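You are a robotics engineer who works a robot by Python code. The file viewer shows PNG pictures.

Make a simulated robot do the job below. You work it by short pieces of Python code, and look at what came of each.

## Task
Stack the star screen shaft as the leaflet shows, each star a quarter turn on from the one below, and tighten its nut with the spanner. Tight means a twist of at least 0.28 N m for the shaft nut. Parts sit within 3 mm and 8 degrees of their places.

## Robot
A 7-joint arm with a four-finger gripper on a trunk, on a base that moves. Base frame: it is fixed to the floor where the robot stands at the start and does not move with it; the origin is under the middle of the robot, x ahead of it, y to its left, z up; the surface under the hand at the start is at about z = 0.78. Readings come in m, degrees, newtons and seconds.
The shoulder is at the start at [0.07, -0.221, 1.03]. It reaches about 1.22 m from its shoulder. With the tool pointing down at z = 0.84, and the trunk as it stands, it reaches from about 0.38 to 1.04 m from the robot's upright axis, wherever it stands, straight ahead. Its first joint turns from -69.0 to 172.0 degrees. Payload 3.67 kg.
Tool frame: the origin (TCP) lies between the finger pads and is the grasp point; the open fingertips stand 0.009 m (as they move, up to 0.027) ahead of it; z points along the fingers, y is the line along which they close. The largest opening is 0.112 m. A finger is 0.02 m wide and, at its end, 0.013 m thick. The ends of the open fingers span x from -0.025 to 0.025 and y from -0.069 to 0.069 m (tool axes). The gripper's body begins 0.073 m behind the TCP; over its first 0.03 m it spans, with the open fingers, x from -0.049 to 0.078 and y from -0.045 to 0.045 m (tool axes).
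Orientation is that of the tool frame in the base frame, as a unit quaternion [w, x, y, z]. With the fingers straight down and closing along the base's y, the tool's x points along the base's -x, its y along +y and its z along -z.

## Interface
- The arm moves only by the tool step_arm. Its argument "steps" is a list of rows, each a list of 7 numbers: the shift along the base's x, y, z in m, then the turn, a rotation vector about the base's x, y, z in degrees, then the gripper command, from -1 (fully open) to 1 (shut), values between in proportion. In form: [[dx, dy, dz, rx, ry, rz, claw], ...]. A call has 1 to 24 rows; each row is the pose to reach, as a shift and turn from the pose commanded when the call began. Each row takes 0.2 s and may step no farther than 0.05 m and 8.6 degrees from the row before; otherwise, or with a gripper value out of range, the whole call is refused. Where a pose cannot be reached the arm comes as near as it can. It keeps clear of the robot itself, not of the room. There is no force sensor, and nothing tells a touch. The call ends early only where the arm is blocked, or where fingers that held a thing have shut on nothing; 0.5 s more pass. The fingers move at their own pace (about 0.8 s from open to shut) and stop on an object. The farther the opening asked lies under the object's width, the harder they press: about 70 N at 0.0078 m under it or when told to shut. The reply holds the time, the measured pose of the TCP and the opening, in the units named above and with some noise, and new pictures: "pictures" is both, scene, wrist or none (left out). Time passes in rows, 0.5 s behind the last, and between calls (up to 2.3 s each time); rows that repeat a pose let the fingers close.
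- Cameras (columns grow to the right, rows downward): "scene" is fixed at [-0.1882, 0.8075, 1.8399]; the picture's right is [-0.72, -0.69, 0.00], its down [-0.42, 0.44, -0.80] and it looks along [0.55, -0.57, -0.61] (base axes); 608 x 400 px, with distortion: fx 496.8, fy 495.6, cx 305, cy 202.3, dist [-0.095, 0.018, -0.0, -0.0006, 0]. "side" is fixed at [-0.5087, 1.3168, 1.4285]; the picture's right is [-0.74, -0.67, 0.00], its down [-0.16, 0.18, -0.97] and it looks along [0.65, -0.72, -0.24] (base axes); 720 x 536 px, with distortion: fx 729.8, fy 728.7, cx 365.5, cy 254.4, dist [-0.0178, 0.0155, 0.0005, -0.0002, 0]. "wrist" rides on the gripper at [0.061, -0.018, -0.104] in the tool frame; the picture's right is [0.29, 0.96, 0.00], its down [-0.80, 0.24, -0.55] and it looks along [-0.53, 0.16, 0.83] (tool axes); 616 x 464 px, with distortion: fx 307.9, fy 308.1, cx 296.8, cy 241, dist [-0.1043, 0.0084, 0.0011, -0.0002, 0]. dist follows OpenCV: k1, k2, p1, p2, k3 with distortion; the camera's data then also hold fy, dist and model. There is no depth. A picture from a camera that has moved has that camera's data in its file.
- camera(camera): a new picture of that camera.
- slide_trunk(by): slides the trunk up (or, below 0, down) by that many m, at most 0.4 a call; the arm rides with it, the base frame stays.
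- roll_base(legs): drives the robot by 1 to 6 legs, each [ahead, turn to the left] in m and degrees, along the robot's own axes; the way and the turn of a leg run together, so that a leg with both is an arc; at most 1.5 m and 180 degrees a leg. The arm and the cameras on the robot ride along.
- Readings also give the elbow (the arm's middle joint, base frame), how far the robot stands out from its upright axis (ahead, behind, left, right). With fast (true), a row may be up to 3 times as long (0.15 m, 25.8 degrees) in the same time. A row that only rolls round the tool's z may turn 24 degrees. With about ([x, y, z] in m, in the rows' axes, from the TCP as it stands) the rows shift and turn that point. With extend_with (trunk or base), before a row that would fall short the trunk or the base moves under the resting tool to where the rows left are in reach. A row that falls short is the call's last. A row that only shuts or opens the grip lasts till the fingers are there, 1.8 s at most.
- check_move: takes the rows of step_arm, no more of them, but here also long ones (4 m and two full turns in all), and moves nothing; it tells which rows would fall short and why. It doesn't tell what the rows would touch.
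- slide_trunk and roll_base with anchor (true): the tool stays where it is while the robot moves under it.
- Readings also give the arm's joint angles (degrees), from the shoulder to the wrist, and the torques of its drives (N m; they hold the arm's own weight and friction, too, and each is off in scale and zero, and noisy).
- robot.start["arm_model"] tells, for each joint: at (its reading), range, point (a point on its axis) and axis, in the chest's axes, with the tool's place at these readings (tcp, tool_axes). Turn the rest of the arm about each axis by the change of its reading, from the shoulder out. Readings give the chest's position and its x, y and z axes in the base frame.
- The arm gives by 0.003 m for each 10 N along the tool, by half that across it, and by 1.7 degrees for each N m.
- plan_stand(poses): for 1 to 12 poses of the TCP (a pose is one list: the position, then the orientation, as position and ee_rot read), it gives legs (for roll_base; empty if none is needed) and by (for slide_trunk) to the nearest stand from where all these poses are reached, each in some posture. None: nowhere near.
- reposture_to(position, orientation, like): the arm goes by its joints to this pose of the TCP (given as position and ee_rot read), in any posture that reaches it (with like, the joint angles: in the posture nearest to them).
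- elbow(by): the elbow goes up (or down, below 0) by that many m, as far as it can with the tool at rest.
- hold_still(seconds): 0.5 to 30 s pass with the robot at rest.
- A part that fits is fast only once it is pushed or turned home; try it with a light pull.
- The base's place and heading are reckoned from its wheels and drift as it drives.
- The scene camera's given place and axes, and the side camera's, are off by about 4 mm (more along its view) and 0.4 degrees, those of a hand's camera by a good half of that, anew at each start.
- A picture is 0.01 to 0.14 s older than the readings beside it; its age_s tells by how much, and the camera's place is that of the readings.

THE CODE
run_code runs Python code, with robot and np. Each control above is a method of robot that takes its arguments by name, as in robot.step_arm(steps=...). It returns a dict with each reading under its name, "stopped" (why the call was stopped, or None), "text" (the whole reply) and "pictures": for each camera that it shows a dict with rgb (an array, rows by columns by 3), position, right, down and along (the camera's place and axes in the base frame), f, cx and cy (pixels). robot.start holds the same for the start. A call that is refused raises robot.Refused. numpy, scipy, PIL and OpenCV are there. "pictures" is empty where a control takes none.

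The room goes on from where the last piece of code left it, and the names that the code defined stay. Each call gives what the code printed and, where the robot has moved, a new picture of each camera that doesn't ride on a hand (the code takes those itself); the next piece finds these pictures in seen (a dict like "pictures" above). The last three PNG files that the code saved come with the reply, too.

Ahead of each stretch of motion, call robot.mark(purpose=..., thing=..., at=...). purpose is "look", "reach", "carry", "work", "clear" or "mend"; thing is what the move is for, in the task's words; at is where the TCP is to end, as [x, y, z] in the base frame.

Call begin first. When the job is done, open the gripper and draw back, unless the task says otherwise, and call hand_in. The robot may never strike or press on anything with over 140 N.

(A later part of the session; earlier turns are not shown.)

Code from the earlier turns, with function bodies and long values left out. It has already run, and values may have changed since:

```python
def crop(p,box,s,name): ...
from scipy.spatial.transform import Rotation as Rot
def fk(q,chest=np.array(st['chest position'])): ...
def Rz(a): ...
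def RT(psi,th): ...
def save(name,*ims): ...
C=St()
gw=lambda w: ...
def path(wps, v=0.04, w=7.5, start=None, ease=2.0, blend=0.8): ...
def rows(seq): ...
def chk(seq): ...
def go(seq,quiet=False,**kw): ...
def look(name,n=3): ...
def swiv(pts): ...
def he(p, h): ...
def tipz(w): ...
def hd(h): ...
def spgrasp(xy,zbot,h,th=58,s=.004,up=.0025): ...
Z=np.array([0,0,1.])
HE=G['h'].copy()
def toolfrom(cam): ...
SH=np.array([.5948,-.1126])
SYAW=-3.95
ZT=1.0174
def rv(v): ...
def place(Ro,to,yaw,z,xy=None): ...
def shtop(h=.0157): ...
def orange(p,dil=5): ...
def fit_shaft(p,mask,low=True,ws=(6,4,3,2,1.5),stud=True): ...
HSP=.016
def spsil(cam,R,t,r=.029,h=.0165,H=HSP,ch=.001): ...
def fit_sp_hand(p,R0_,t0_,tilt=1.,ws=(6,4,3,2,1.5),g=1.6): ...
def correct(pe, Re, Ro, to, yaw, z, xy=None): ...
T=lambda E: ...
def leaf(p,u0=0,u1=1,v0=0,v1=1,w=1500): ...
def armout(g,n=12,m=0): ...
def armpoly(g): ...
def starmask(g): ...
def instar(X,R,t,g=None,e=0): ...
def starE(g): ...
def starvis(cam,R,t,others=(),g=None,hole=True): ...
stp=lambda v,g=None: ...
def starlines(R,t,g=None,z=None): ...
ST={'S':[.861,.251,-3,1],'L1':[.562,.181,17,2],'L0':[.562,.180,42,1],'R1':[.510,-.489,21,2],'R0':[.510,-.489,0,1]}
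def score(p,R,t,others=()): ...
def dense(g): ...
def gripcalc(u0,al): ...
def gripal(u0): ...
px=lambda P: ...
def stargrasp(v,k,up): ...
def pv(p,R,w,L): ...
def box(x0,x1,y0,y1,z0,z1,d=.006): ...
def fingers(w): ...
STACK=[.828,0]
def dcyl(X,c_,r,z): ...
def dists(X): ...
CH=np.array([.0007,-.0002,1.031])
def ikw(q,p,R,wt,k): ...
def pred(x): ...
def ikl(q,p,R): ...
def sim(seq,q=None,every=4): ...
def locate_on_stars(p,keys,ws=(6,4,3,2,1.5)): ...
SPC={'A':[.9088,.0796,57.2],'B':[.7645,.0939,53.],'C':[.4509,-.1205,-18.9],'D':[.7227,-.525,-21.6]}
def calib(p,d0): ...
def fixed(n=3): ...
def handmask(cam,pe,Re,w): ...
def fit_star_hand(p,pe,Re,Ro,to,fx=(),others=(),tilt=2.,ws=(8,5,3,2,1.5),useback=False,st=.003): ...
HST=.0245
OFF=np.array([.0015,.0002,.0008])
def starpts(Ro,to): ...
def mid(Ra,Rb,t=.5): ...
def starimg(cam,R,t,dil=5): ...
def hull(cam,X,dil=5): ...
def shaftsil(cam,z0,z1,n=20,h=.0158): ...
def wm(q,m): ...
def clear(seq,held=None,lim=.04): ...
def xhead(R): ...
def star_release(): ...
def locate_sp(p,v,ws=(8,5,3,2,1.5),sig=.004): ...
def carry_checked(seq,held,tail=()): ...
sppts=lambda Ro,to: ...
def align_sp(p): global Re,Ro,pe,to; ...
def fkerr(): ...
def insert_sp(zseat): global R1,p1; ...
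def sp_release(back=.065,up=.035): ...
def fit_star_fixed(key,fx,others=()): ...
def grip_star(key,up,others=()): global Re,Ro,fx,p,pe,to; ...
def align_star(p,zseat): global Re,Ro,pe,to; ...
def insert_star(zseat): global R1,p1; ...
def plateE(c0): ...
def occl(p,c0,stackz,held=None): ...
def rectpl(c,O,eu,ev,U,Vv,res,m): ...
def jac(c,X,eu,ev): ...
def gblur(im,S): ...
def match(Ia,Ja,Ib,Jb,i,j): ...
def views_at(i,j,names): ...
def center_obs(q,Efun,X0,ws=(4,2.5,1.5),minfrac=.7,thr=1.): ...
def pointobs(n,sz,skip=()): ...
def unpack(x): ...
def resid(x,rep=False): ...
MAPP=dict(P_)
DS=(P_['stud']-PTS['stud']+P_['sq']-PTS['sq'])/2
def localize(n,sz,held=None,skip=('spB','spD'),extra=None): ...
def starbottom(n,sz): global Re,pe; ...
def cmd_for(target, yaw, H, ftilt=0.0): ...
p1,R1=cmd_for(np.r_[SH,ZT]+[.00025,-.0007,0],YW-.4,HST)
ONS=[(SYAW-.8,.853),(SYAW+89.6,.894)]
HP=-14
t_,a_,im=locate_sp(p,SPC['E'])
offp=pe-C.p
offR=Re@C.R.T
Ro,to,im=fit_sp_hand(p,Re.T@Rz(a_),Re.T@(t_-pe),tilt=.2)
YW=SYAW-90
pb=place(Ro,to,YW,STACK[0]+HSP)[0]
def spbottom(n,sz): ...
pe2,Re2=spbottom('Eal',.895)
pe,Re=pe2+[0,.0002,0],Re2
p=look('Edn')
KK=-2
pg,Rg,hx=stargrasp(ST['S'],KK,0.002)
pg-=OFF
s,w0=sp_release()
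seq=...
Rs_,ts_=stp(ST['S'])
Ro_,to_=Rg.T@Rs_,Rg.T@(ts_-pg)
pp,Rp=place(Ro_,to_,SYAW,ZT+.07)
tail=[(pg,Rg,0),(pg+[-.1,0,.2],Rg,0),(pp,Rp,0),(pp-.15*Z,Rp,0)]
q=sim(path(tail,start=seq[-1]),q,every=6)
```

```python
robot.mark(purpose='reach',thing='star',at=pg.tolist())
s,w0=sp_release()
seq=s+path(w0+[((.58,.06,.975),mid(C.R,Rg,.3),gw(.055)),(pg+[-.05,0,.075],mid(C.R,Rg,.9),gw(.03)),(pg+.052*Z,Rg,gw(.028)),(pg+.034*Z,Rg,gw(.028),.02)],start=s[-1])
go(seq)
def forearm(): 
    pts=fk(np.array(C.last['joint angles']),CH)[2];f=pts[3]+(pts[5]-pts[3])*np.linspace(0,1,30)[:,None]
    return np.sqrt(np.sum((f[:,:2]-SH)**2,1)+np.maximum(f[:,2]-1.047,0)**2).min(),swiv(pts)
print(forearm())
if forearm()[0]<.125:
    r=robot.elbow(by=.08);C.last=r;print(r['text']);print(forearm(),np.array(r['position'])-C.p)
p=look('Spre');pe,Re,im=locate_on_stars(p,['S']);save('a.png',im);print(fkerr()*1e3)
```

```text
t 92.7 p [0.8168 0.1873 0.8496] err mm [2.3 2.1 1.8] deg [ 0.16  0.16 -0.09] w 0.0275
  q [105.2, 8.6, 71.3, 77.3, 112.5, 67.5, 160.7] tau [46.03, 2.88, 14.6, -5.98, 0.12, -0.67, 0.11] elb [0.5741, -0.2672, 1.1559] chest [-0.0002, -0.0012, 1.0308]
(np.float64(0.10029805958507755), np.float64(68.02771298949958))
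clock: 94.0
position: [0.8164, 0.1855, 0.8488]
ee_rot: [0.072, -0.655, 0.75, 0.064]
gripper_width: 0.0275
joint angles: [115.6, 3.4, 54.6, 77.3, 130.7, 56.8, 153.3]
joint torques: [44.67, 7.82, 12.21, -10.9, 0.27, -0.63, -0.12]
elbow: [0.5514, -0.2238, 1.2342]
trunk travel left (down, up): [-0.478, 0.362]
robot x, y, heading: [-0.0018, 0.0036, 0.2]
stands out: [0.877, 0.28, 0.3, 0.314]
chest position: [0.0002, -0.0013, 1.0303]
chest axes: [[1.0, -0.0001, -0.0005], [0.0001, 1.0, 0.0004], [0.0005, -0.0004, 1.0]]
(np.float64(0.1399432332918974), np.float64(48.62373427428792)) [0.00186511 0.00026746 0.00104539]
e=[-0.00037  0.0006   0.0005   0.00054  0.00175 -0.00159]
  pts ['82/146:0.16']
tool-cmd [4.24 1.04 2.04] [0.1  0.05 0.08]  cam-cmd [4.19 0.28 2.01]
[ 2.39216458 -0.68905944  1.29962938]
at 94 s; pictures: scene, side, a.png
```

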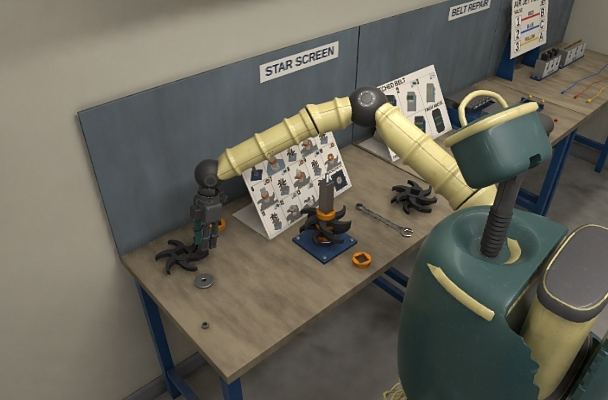

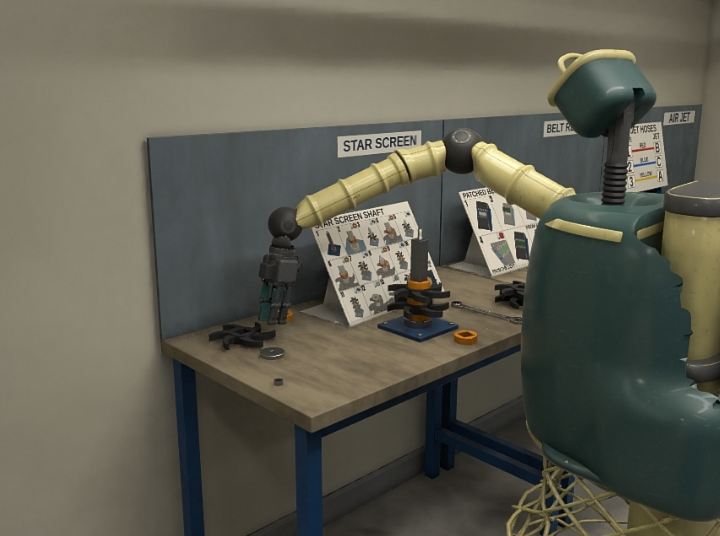

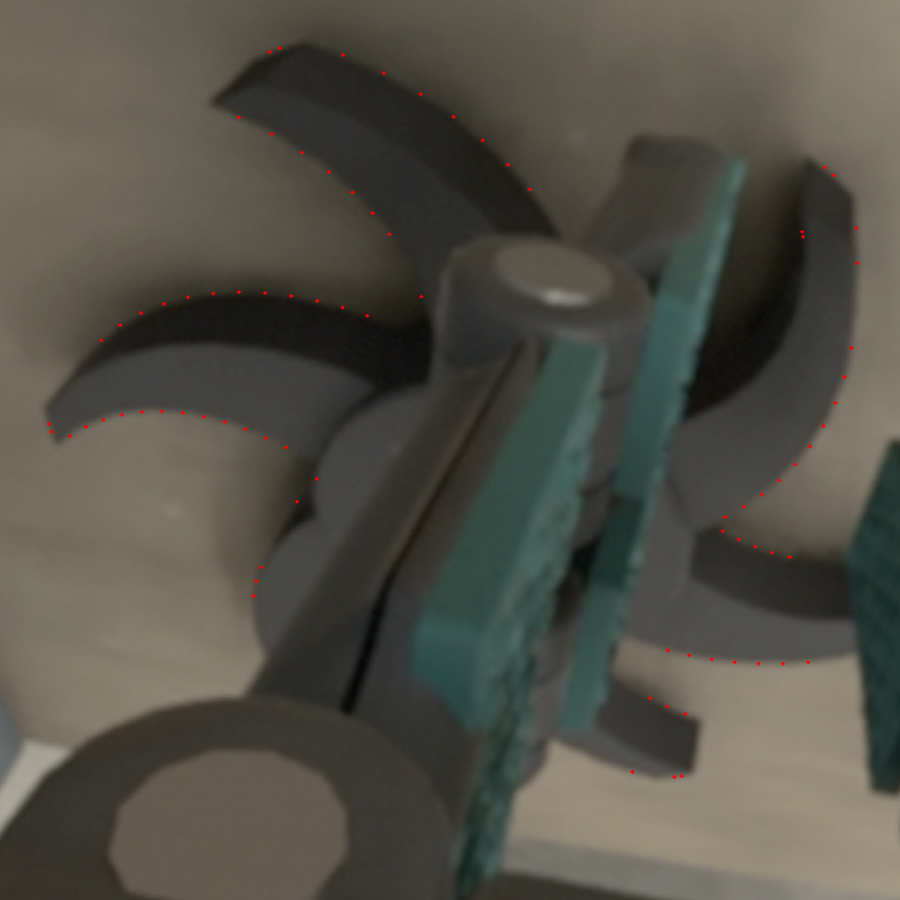

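```python
grip_star('S',.0015)
assert .0135<C.last['gripper_width']<.018 and abs(fkerr()[2])<.003
del ST['S']
YW=SYAW;zseat=.912;GOOD=np.array([.0003,-.0006,0])
pp,Rp=place(Ro,to,YW-.4,ZT+.004+HST);pp+=GOOD-[.003,-.0008,.0003];pb=place(Ro,to,YW,zseat+HST)[0]
seq=path([(C.p+.02*Z,None,None,.015),((.70,.09,1.04),mid(C.R,Rp,.5),None),(pp+[.05,.085,.056],Rp,None),(pp+.047*Z,Rp,None,.03),(pp+.03*Z,Rp,None,.012),(pp,Rp,None,.015)])
carry_checked(seq,starpts(Ro,to),[(pb,Rp,C.g)])
assert min(dists(starpts(Ro,to)@R.T+p_)['leaf'] for p_,R,g in seq)>.025
robot.mark(purpose='carry',thing='star',at=pb.tolist())
go(seq);p=look('Sal');crop(p,(0,0,616,464),2,'c.png')
Ro,to,im=fit_star_hand(p,C.p,C.R,Ro,to,(),tilt=.3,ws=(3,2,1.5));b_=starbottom('Sal',.895)
```

```text
t 96.4 p [0.814  0.1853 0.8114] err mm [ 2.2  0.9 -0.6] deg [ 0.22 -0.11  0.05] w 0.0152
  q [113.7, 3.2, 53.4, 78.2, 129.3, 54.1, 153.7] tau [46.78, 4.31, 11.62, -11.53, 0.3, -0.63, 0.25] elb [0.5552, -0.2193, 1.2198] chest [-0.0, -0.0011, 1.0304]
fkerr [ 1.39017133 -0.69409419  0.23507099]
  pts ['65/138:0.14', '114/143:0.11', '67/92:0.18']
t=[-0.06867 -0.03961  0.02086] r=[ 0.00508 -0.0077  -0.00211] f=[0.00117 0.00252 0.0013 ]
  pts ['65/137:0.14', '114/143:0.11', '66/90:0.18']
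  change in hand mm [-0.16  1.12  1.14] deg [0.08 0.16 0.29]
22 {('fing', 'table'): (0.0021, 0), ('held', 'table'): (0.001, 0), ('fing', 'shaft'): (0.0275, 13), ('held', 'shaft'): (0.0083, 21)}
every row is in reach
t 101.3 p [ 0.5407 -0.1745  1.0537] err mm [-0.4  1.6  0.8] deg [ 0.15  0.14 -0.12] w 0.0152
  q [150.9, 51.1, 49.9, 125.7, 129.4, 71.0, 157.4] tau [22.41, -17.5, 13.55, -12.4, 0.21, -0.75, 0.04] elb [0.2613, -0.6095, 1.3195] chest [0.0003, -0.0006, 1.0308]
  pts ['65/137:0.14']
t=[-0.0693  -0.03983  0.02146] r=[-0.00288  0.05171  0.041  ] f=[0. 0. 0.]
  pts ['65/137:0.13']
  change in hand mm [ 0.29  0.71 -0.47] deg [ 0.1   0.16 -0.17]
leaf 54 0.048 ['bolt0', 'bolt1', 'spC'] [ 0.2  0.1  0.1 -0.  -0.  -0.1] e [-0.7 -1.   0.2 -0.3  2.   0.6] sd mm [0.13 0.15 0.12]
star bottom [-1.37  0.33  2.67] [ 0.27  0.52 -0.77] tool-cmd [ 1.04 -0.51 -0.41]
at 101 s; pictures: scene, side, b.png, c.png
```

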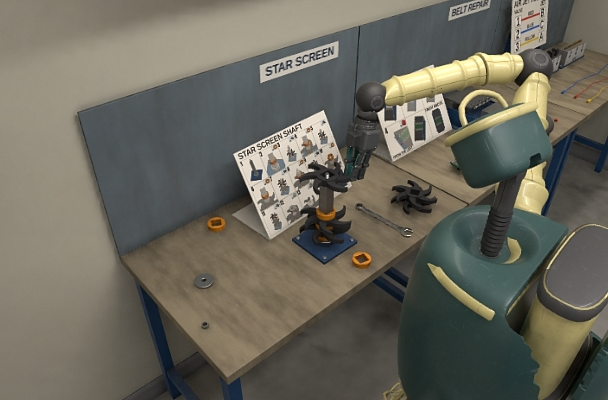

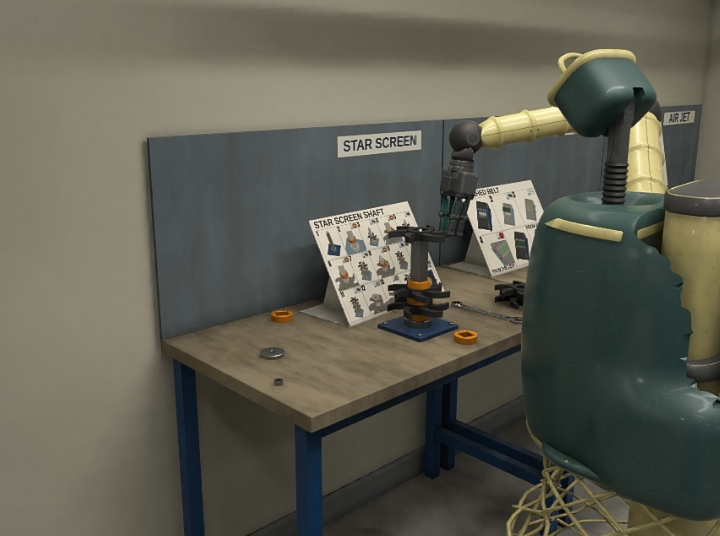

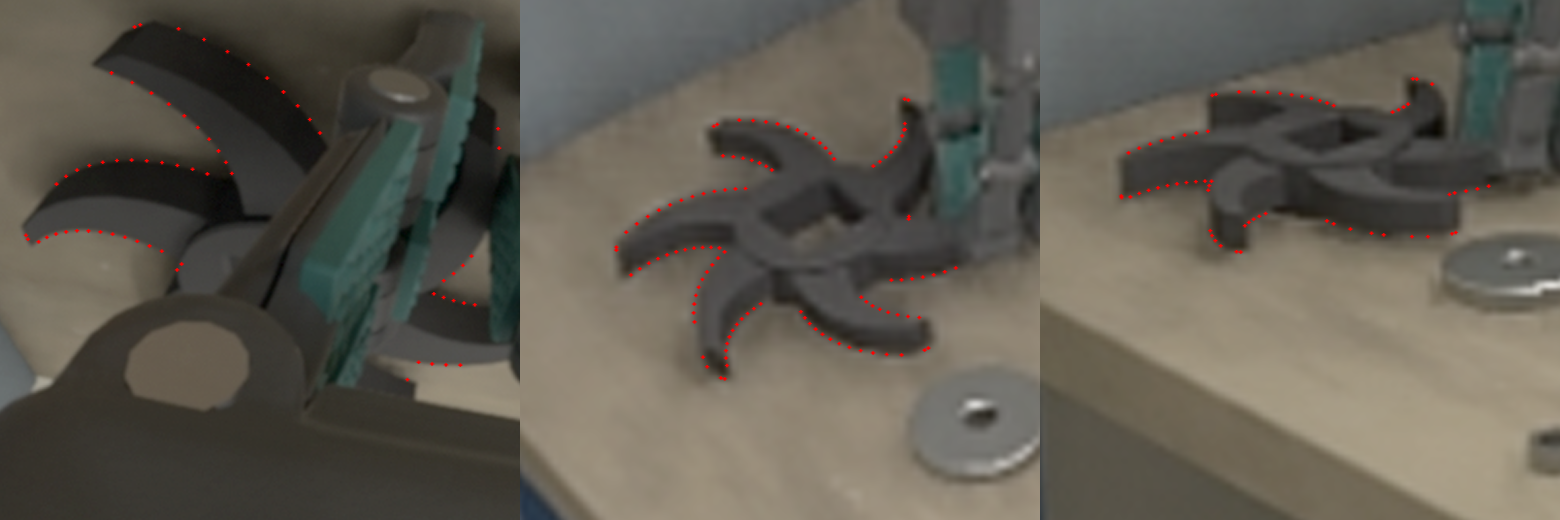

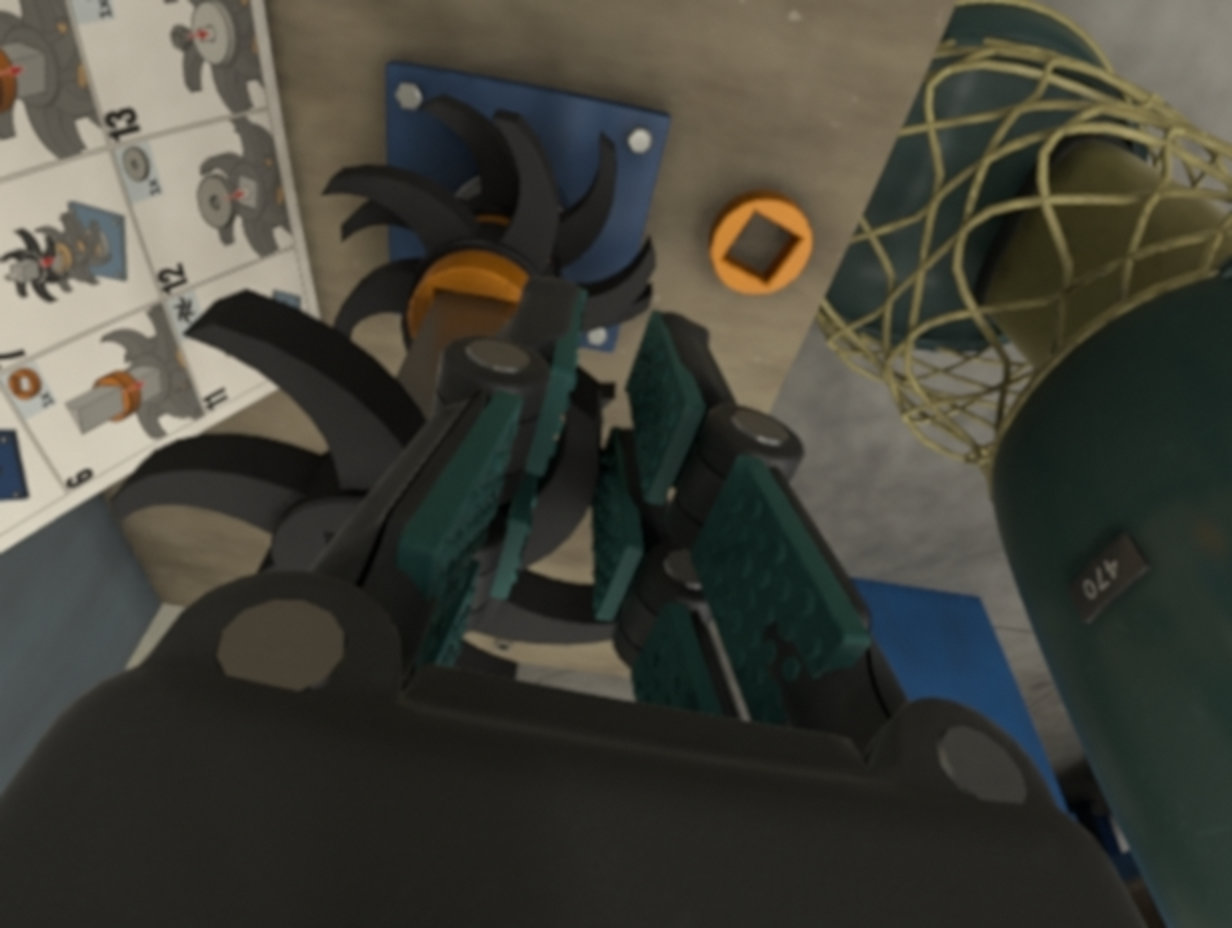

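```python
def insert_star2(name,zseat,sz):
    global p1,R1
    p1,R1=cmd_for(np.r_[SH,ZT]+GOOD,YW-.45,HST);print((p1-C.p)*1e3)
    go([(p1+.002*Z,R1,1.),(p1+.0003*Z,R1,1.),(p1-.003*Z,R1,1.),(p1-.006*Z,R1,1.)]);look(name+'in');b_=starbottom(name+'in',sz)
    assert b_[2]<-.0045
    pb=C.p-(ZT+b_[2]-zseat+.0007)*Z
    go(path(([(C.p-.02*Z,None,None,.01),(pb+.012*Z,None,None,.018)] if C.p[2]-pb[2]>.04 else [])+[(pb,None,None,.008)]));look(name+'dn');b_=starbottom(name+'dn',sz);print(ZT+b_[2])
insert_star2('S',zseat,.895)
```

```text
[ 2.03569673 -1.22413232 -2.66937591]
t 102.2 p [ 0.5426 -0.1771  1.0471] err mm [-0.5  0.3  2.9] deg [ 0.78 -0.15  0.35] w 0.0152
  q [150.4, 51.7, 49.5, 126.0, 128.6, 70.1, 156.6] tau [19.99, -20.29, 10.17, -9.32, -0.27, -0.59, 0.26] elb [0.2582, -0.6124, 1.3183] chest [-0.0002, -0.0007, 1.0309]
leaf 53 0.038 ['bolt0', 'spC'] [0. 0. 0. 0.] e [ 0.5 -0.4 -0.1  1.7  3.4  2. ] sd mm [0.13 0.15 0.12]
star bottom [ 0.7  -0.92 -2.62] [ 0.74  0.22 -0.19] tool-cmd [ 1.56 -1.31  2.17]
Traceback (most recent call last):
  File "code72", line 9, in <module>
    insert_star2('S',zseat,.895)
    ~~~~~~~~~~~~^^^^^^^^^^^^^^^^
  File "code72", line 6, in insert_star2
    assert b_[2]<-.0045
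           ^^^^^^^^^^^^
AssertionError
at 102 s; pictures: scene, side
```

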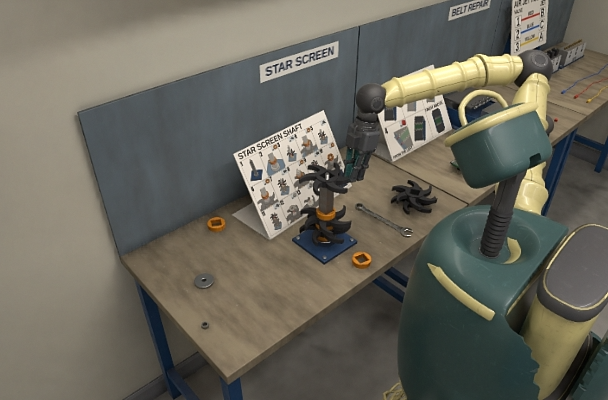

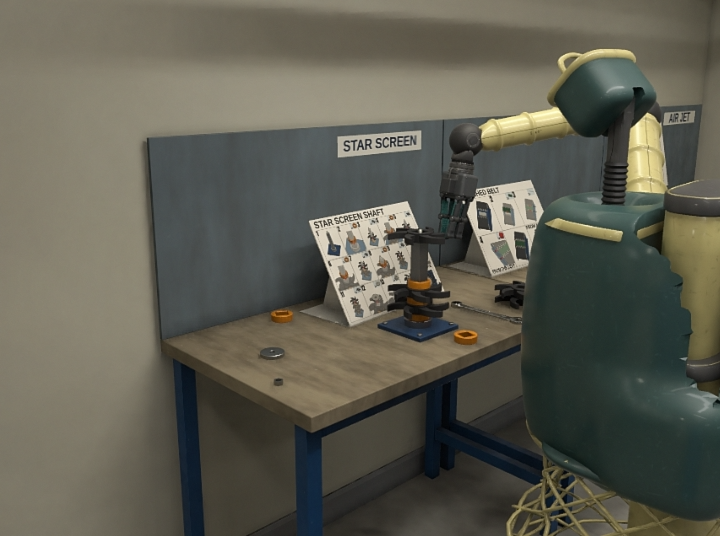

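```python
GOOD=np.array([.00005,-.0004,0])
sh=np.array([-.0007,.0006,0]);c_=C.p.copy();Rq=C.R
robot.mark(purpose='mend',thing='star',at=(c_+sh).tolist())
go([(c_+.5*sh+.0025*Z,Rq,1.),(c_+sh+.0038*Z,Rq,1.),(c_+sh+.002*Z,Rq,1.),(c_+sh-.001*Z,Rq,1.)]);look('Sin2');b_=starbottom('Sin2',.895)
assert b_[2]<-.005
pb=C.p-(ZT+b_[2]-zseat+.0007)*Z
robot.mark(purpose='carry',thing='star',at=pb.tolist())
go(path([(C.p-.02*Z,None,None,.01),(pb+.012*Z,None,None,.018),(pb,None,None,.008)]));look('Sdn');b_=starbottom('Sdn',.895);print(ZT+b_[2])
crop(fixed()[1],(380,240,480,350),8,'b.png')
```

```text
t 103.5 p [ 0.5417 -0.1766  1.043 ] err mm [-0.7  0.2 -0.2] deg [0.3  0.07 0.13] w 0.0152
  q [150.4, 51.3, 49.3, 126.2, 128.4, 70.0, 156.9] tau [22.97, -19.33, 12.43, -12.53, 0.3, -0.7, 0.35] elb [0.2628, -0.6113, 1.3207] chest [0.0002, -0.0006, 1.0308]
leaf 54 0.036 ['bolt0', 'bolt1', 'spC'] [ 0.1  0.1  0.1  0.  -0.1 -0.1] e [-0.3  0.7  0.1  0.1  1.3 -0. ] sd mm [0.12 0.14 0.12]
star bottom [ 0.29 -0.01 -6.79] [ 0.47  0.37 -0.28] tool-cmd [ 1.83 -0.79 -0.57]
t 105.7 p [ 0.5426 -0.1774  0.9449] err mm [ 0.2 -0.6  1. ] deg [0.3  0.04 0.45] w 0.0152
  q [144.5, 51.5, 44.4, 130.8, 119.1, 61.3, 159.5] tau [22.04, -14.55, 12.34, -8.41, -0.06, -0.5, 0.19] elb [0.2912, -0.611, 1.2947] chest [0.0002, -0.0005, 1.031]
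leaf 16 0.063 ['bolt0', 'bolt1', 'spC'] [-0.  -0.2 -0.1  0.2  0.1 -0.1] e [ 0.  -0.2  1.1 -0.2  0.8 -0.4] sd mm [0.19 0.19 0.13]
star bottom [   0.25   -0.53 -105.28] [0.55 0.22 0.02] tool-cmd [ 2.05 -1.61  0.04]
0.9121229127072064
at 106 s; pictures: scene, side, b.png
```

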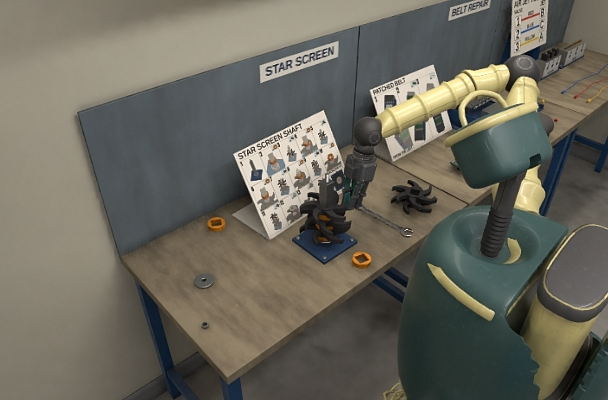

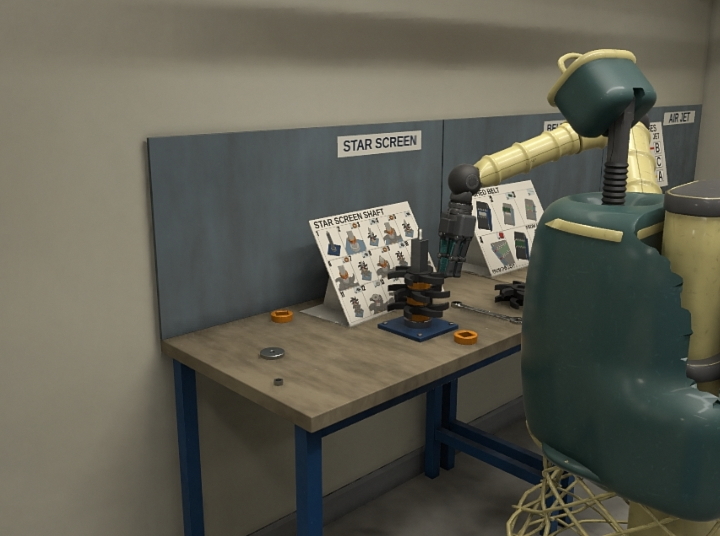

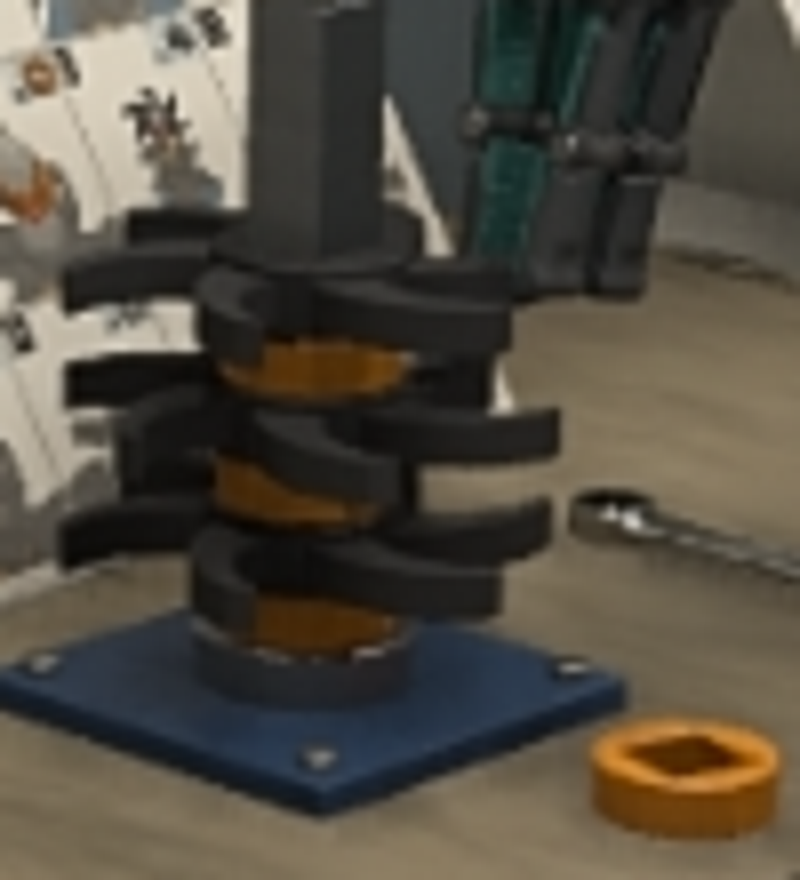

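```python
ONS.append((SYAW,.936));STACK[:]=[.936,1];GOOD=np.array([.00015,-.0003,0])
def vgrasp(xy,ztop,hx,w,depth): return np.array([xy[0],xy[1],ztop-depth+tipz(w)]),RT(hx,0)
HX=-94;pg,Rg=vgrasp(SPC['C'],.7977,HX,.057,.010);pg-=[.002,-.001,0.0005]
s,w0=star_release()
seq=s+path(w0+[((.455,-.175,.96),RT(-96,-3),gw(.05)),(pg+[-.018,-.005,.08],Rg,gw(.069)),(pg+[-.006,0,.032],Rg,gw(.069),.025)],start=s[-1])
clear(seq[:5]);C0=(C.p,C.R);C.p,C.R=seq[5][:2];clear(seq[6:]+[(pg,Rg,gw(.069))]);C.p,C.R=C0;sim(seq+[(pg,Rg,0)]);chk(seq+[(pg,Rg,0),(pg+[-.02,0,.27],Rg,0),(np.r_[SH,1.1],RT(HX+15,0),0),(np.r_[SH,.98],RT(HX+15,0),0)])
```

```text
5 {('body', 'shaft'): (0.0216, 0), ('fing', 'shaft'): (0.0247, 0), ('fing', 'stack'): (0.0, 0)}
6 {('fing', 'stack'): (0.0096, 5), ('body', 'stack'): (0.0181, 5), ('fing', 'table'): (0.0076, 5)}
3 [ 0.522 -0.185  0.974] [148.  53.  45. 132. 121.  66. 160.] elb [ 0.27 -0.62  1.3 ] sw 65 d_shaft 0.167
7 [ 0.435 -0.131  0.897] [154.  32.  35. 143. 121.  48. 167.] elb [ 0.3  -0.48  1.42] sw 41 d_shaft 0.176
11 [ 0.449 -0.12   0.813] [150.  14.  24. 143. 119.  27. 168.] elb [ 0.35 -0.33  1.45] sw 23 d_shaft 0.146
15 every row is in reach
at 106 s; pictures: scene, side
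```

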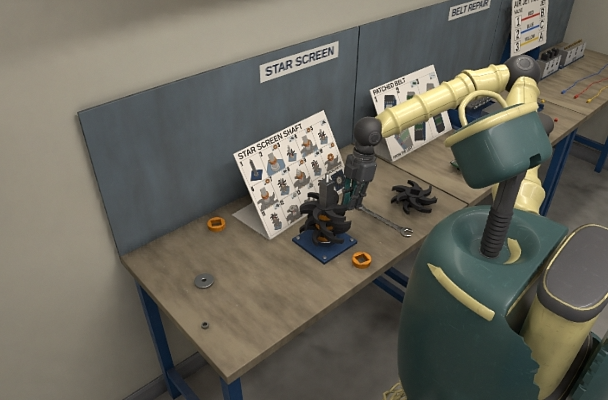

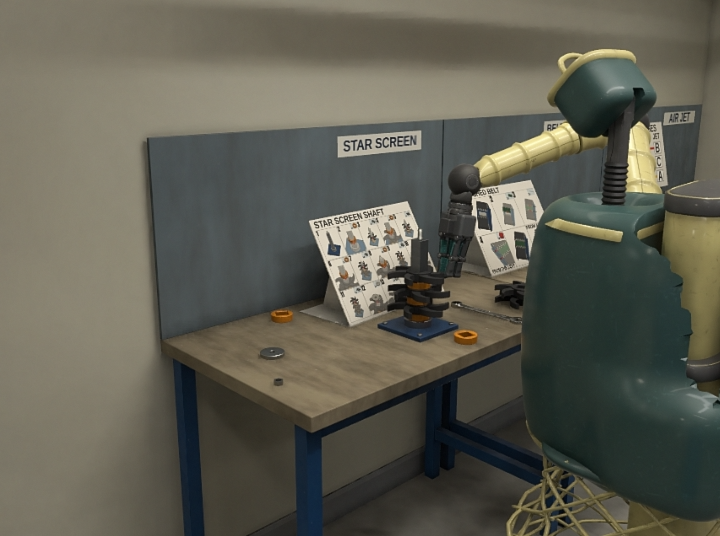

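```python
HX=-90;pg,Rg=vgrasp(SPC['C'],.7977,HX,.057,.010);pg-=[.002,-.001,0.0005]
s,w0=star_release()
seq=s+path(w0+[((.455,-.175,.96),RT(-94,-3),gw(.05)),(pg+[-.016,-.005,.08],Rg,gw(.068)),(pg+[-.005,0,.032],Rg,gw(.068),.025)],start=s[-1])
assert robot.check_move(steps=rows(seq+[(pg,Rg,0)]))['text'].startswith('every')
robot.mark(purpose='reach',thing='spacer',at=pg.tolist())
go(seq);p=look('Cpre');crop(p,(0,0,616,464),2,'a.png')
t_,a_,im=locate_sp(p,SPC['C']);save('b.png',im);pe,Re=toolfrom(he(p,HE));print((pe-C.p)*1e3,fkerr()*1e3)
```

```text
t 108.7 p [ 0.4446 -0.1195  0.8454] err mm [ 0.7 -0.   0.9] deg [-0.24 -0.08 -0.  ] w 0.0692
  q [143.3, 32.2, 38.6, 142.7, 109.5, 48.9, 172.5] tau [23.87, -8.48, 7.72, -6.13, 0.09, -0.25, 0.16] elb [0.3623, -0.4791, 1.3723] chest [-0.0001, -0.0021, 1.0282]
t=[ 0.4508  -0.11992  0.79772] a=-19.62245
  pts ['36/36:0.21', '50/52:0.15']
[ 3.54180929 -0.79596166  0.33300558] [ 1.39468399 -2.30846504 -0.36292344]
at 109 s; pictures: scene, side, a.png, b.png
```

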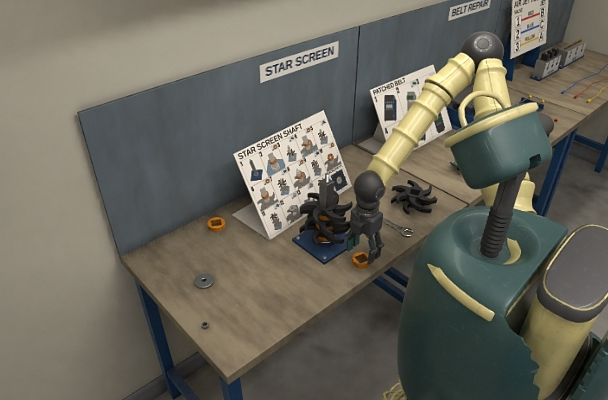

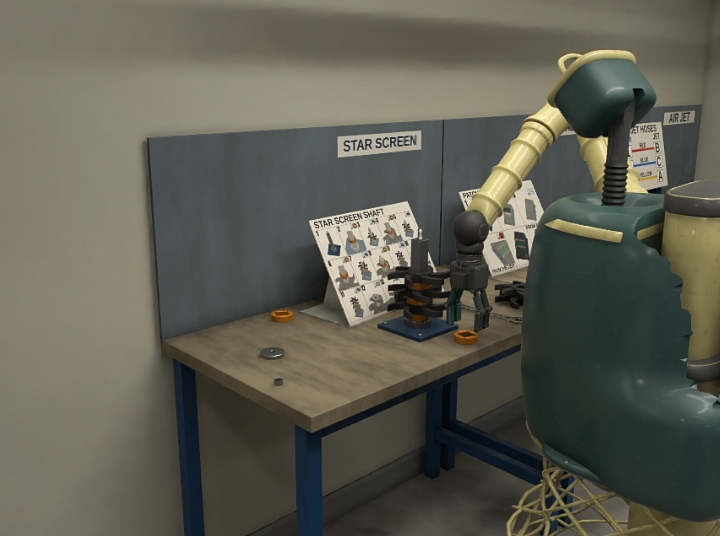

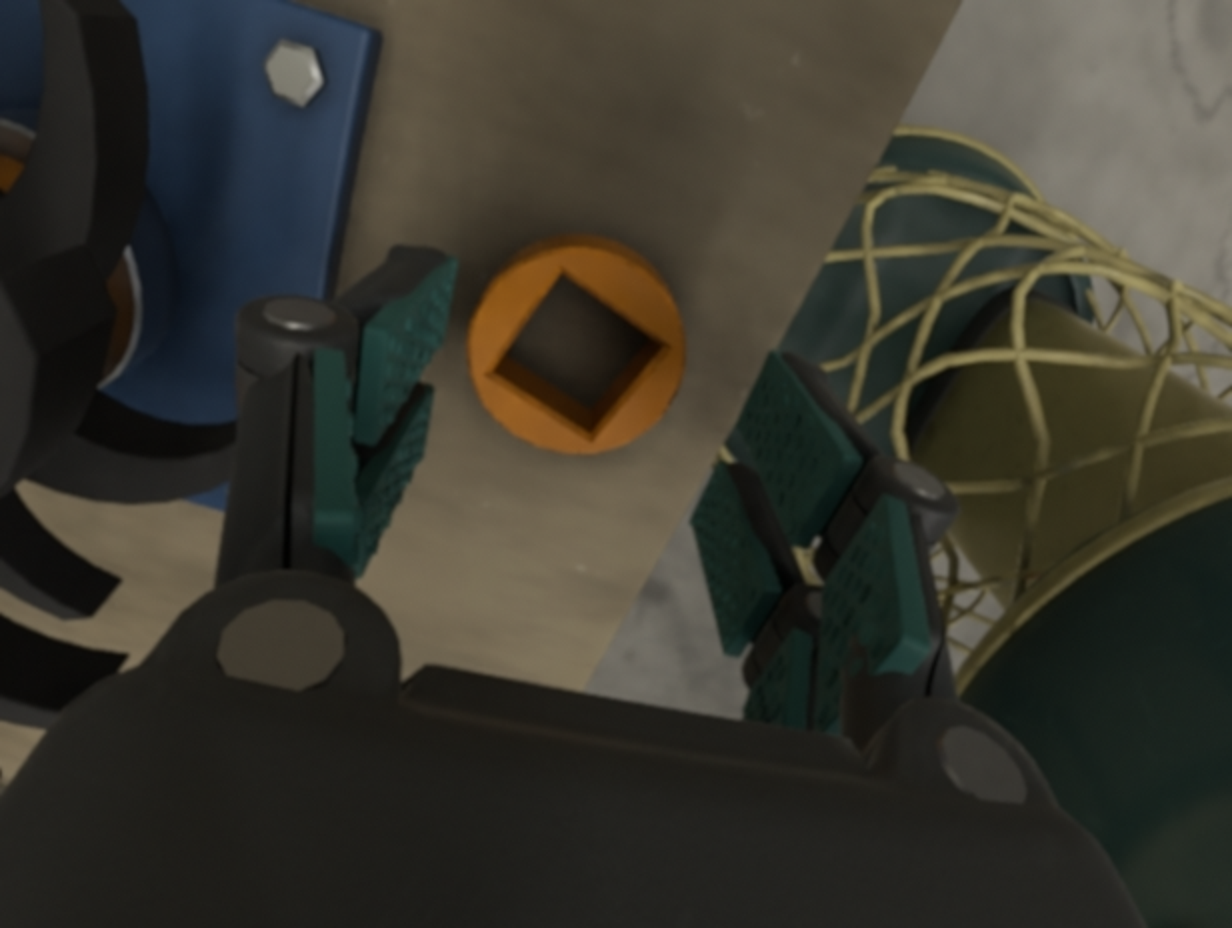

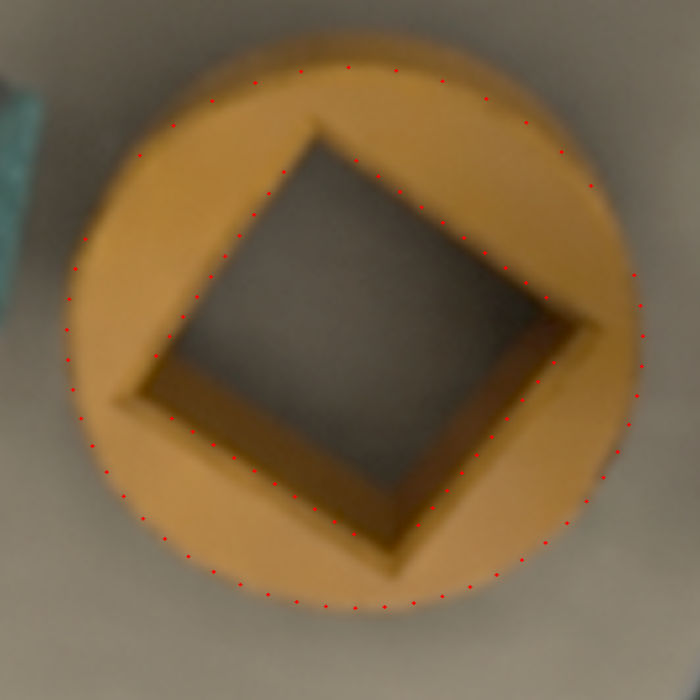

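```python
offp=pe-C.p;offR=Re@C.R.T
pg,Rg=vgrasp(t_,t_[2],HX,.057,.0095);pg=pg-offp;print(pg)
go(path([(pg+.016*Z,Rg,None,.015),(pg,Rg,None,.012)])+[(pg,Rg,gw(.050))])
p=look('Cg');Re=offR@C.R;pe=C.p+offp;assert abs(p['w']-.057)<.0015
Ro,to,im=fit_sp_hand(p,Re.T@Rz(a_),Re.T@(t_-pe),tilt=.2);save('b.png',im);print(Re.T@(t_-pe))
YW=SYAW;pp,Rp=place(Ro,to,YW,ZT+.004+HSP);pp-=[.002,-.0005,.0005];pb=place(Ro,to,YW,STACK[0]+HSP+.009)[0]
seq=path([(C.p+[-.008,0,.04],None,None,.025),((.44,-.12,.97),mid(C.R,Rp,.3),None),((.49,-.118,1.075),mid(C.R,Rp,.7),None),(pp+[-.05,0,.055],Rp,None),(pp+.044*Z,Rp,None,.03),(pp+.03*Z,Rp,None,.012),(pp,Rp,None,.015)])
print(len(seq));carry_checked(seq,sppts(Ro,to),[(pb,Rp,C.g)])
robot.mark(purpose='carry',thing='spacer',at=pb.tolist());del SPC['C']
go(seq);p=look('Cal');align_sp(p);crop(p,(0,0,616,464),2,'c.png')
SKIP=('spB','spD','spC')
localize.__defaults__=(None,SKIP,None)
pe2,Re2=spbottom('Cal',.937)
```

```text
[ 0.44726082 -0.11912682  0.81323779]
t 111.0 p [ 0.4481 -0.1193  0.8126] err mm [ 0.8 -0.2 -0.6] deg [-0.24 -0.08 -0.  ] w 0.057
  q [144.8, 24.0, 31.3, 142.6, 108.8, 38.3, 172.6] tau [24.37, -6.23, 6.75, -5.66, 0.15, -0.16, 0.11] elb [0.3719, -0.4152, 1.4041] chest [-0.0002, -0.0022, 1.0286]
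t=[ 0.00021 -0.0001   0.01627] r=[-0.06088 -0.18309 -0.3807 ]
  pts ['75/92:0.28', '48/52:0.14']
[-0.0000412  -0.0000383   0.01584831]
16
16 {('body', 'stack'): (0.0213, 0), ('fing', 'stack'): (0.0223, 0), ('fing', 'table'): (0.0094, 0), ('held', 'stack'): (0.0373, 0), ('held', 'table'): (0.0031, 0), ('fing', 'shaft'): (0.01, 15), ('held', 'shaft'): (0.0035, 15)}
every row is in reach
t 114.5 p [ 0.5949 -0.1143  1.0554] err mm [ 2.2 -2.4  2.2] deg [ 0.09 -0.11  0.04] w 0.057
  q [147.8, 34.7, 49.6, 116.5, 131.5, 73.2, 132.3] tau [25.86, -8.86, 13.7, -11.67, 0.09, -0.44, 0.14] elb [0.3257, -0.4976, 1.3928] chest [-0.0006, -0.0009, 1.03]
t=[ 0.00022 -0.00008  0.01614] r=[-0.10141  0.09002 -0.11796]
  pts ['68/92:0.19', '45/52:0.15']
e=[ 0.00122 -0.00114  0.0006   0.0016   0.00069  0.00019] rs=0.00491 hs=0.01621
  pts ['24/24:0.08', '13/56:0.13']
tool-cmd [ 2.719229   -1.23354667  1.13112971] [ 0.11484197 -0.03504022  0.01061751]
spacer bottom [ 0.7048314  -0.70761705  4.75970984] [ 0.01989729  0.06185845 -0.10727085]
leaf 44 0.038 ['bolt0'] [0.4 0. ] e [ 0.6  0.2 -0.5  0.9 -0.5  0.2] sd mm [0.17 0.17 0.11]
by leaflet [ 1.06 -1.46  5.77] [ 0.03  0.12 -0.27]
at 115 s; pictures: scene, side, b.png, a.png, c.png
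```

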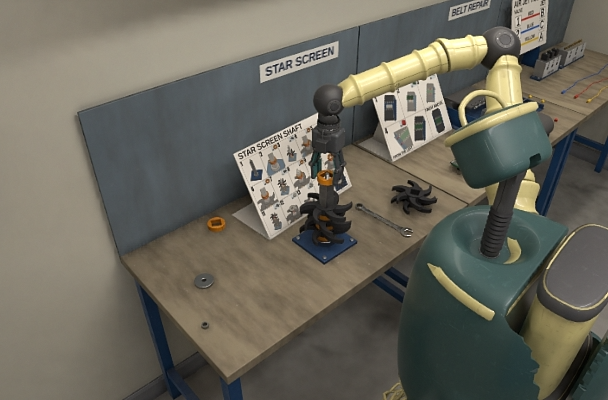

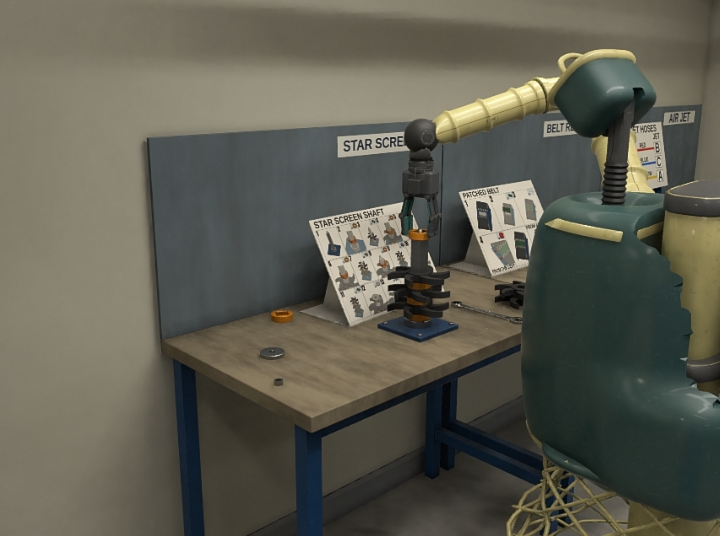

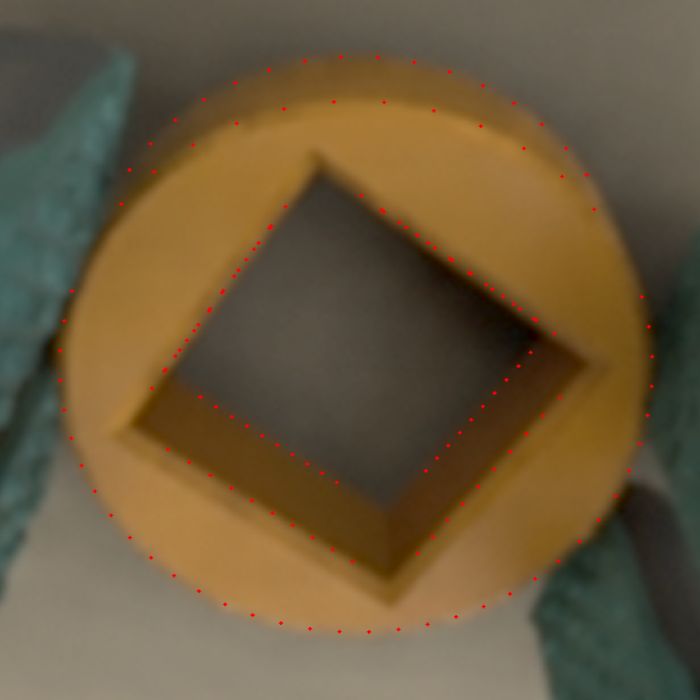

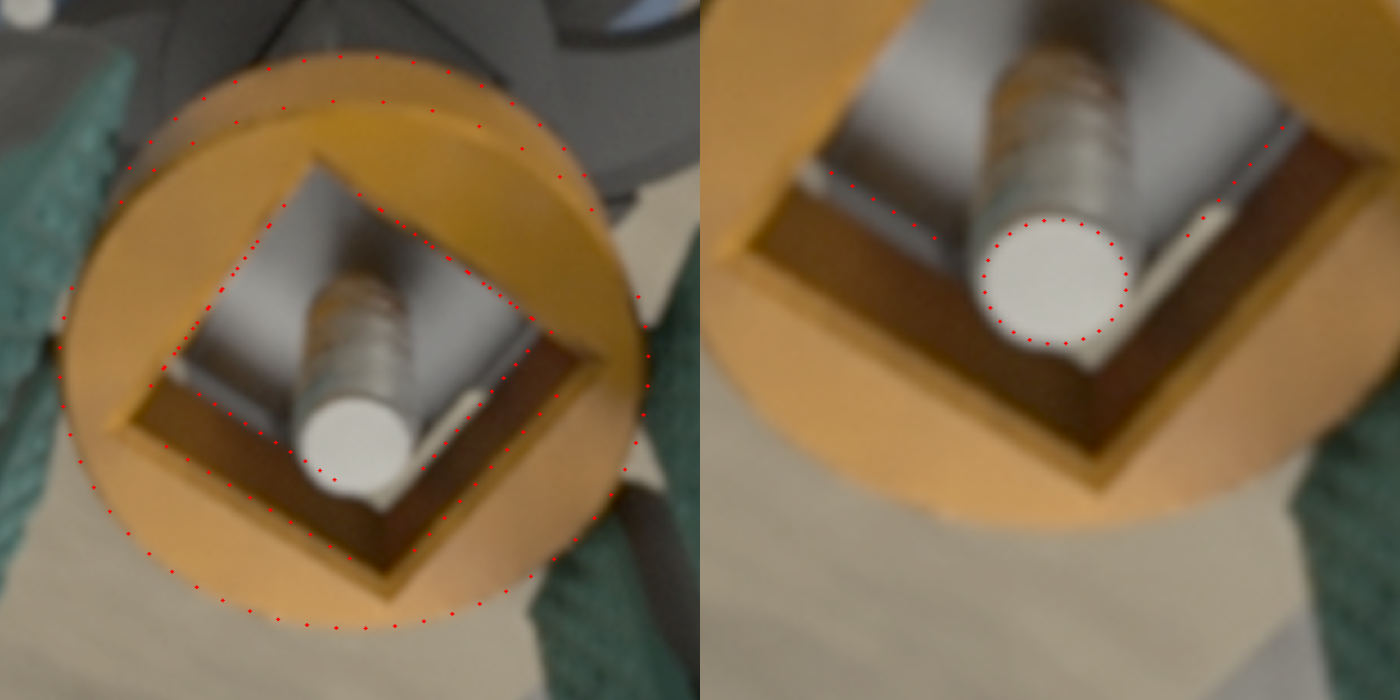

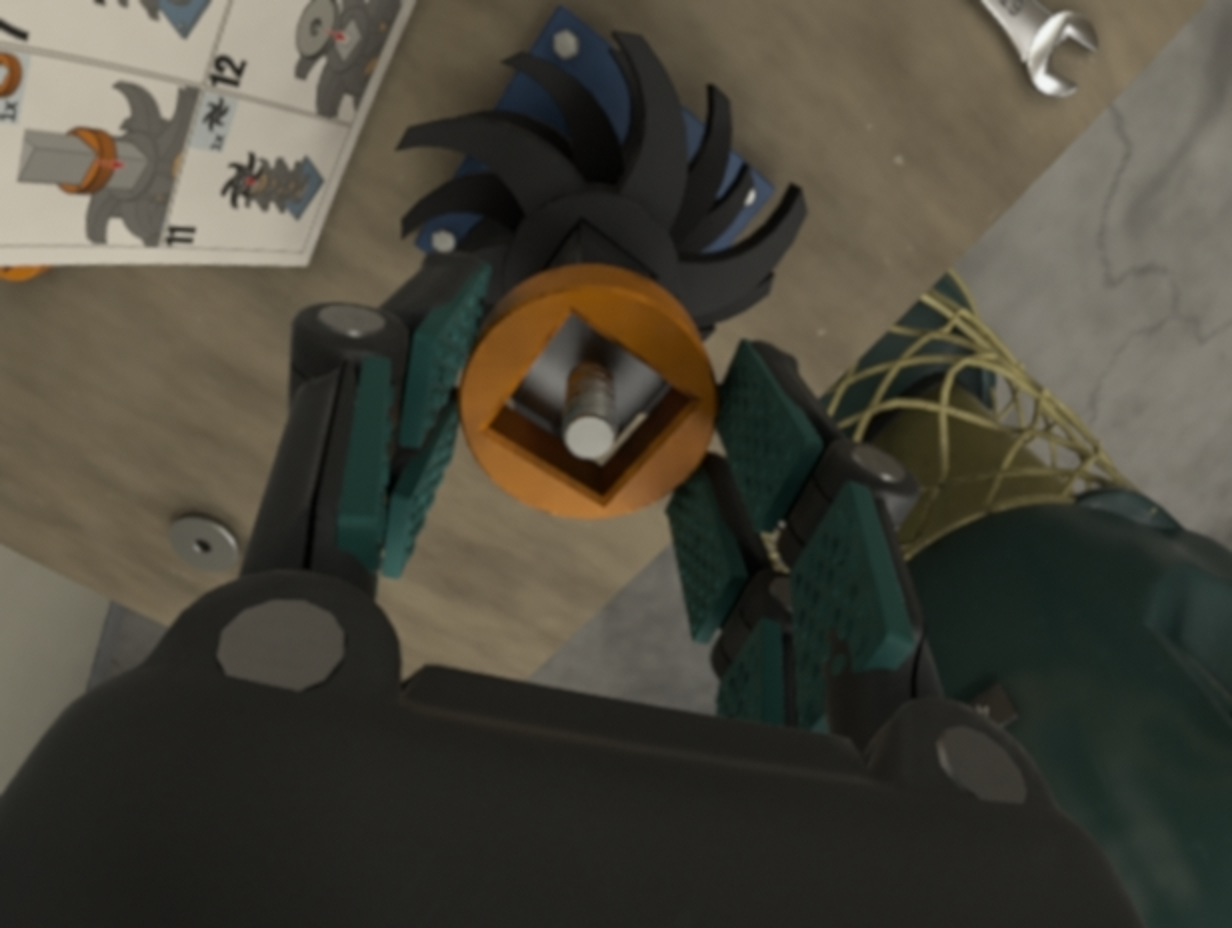

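```python
pe=.75*pe+.25*pe2
insert_sp(.9465)
p=look('Cdn');spbottom('Cdn',.937);crop(p,(0,0,616,464),2,'a.png');crop(fixed()[1],(380,190,480,310),8,'b.png')
```

```text
t 115.6 p [ 0.5926 -0.1113  1.0436] err mm [ 0.7 -0.3  2.4] deg [ 0.1  -0.07 -0.19] w 0.057
  q [147.3, 34.6, 49.2, 117.3, 130.9, 71.9, 132.9] tau [25.49, -10.08, 11.77, -12.33, -0.09, -0.44, 0.26] elb [0.3294, -0.4936, 1.3929] chest [-0.0007, -0.0009, 1.0301]
t=[ 0.00025 -0.00016  0.01615] r=[ 0.22745  0.30713 -0.1028 ]
  pts ['58/92:0.23', '44/52:0.22']
dz 0.0006157631406782382 [-0.4 -1.2 -1.9 -0.7 -0.2  0.   0.1]
t 117.0 p [ 0.5928 -0.1114  0.9785] err mm [ 0.9 -0.4  1.2] deg [-0.06 -0.1  -0.02] w 0.057
  q [143.8, 33.8, 46.7, 120.4, 126.2, 66.3, 135.6] tau [27.19, -9.67, 12.44, -9.95, 0.61, -1.47, 0.01] elb [0.3542, -0.4884, 1.375] chest [-0.0008, -0.0011, 1.0296]
fkerr [-0.33339577 -0.31793175  1.25847129]
leaf 21 0.039 ['bolt0'] [ 0.3 -0. ] e [-0.4  0.4  0.2 -0.2  0.3  0.5] sd mm [0.24 0.22 0.2 ]
by leaflet [ -0.57   0.28 -70.71] [-0.22  0.12 -0.33]
at 117 s; pictures: scene, side, a.png, b.png
```

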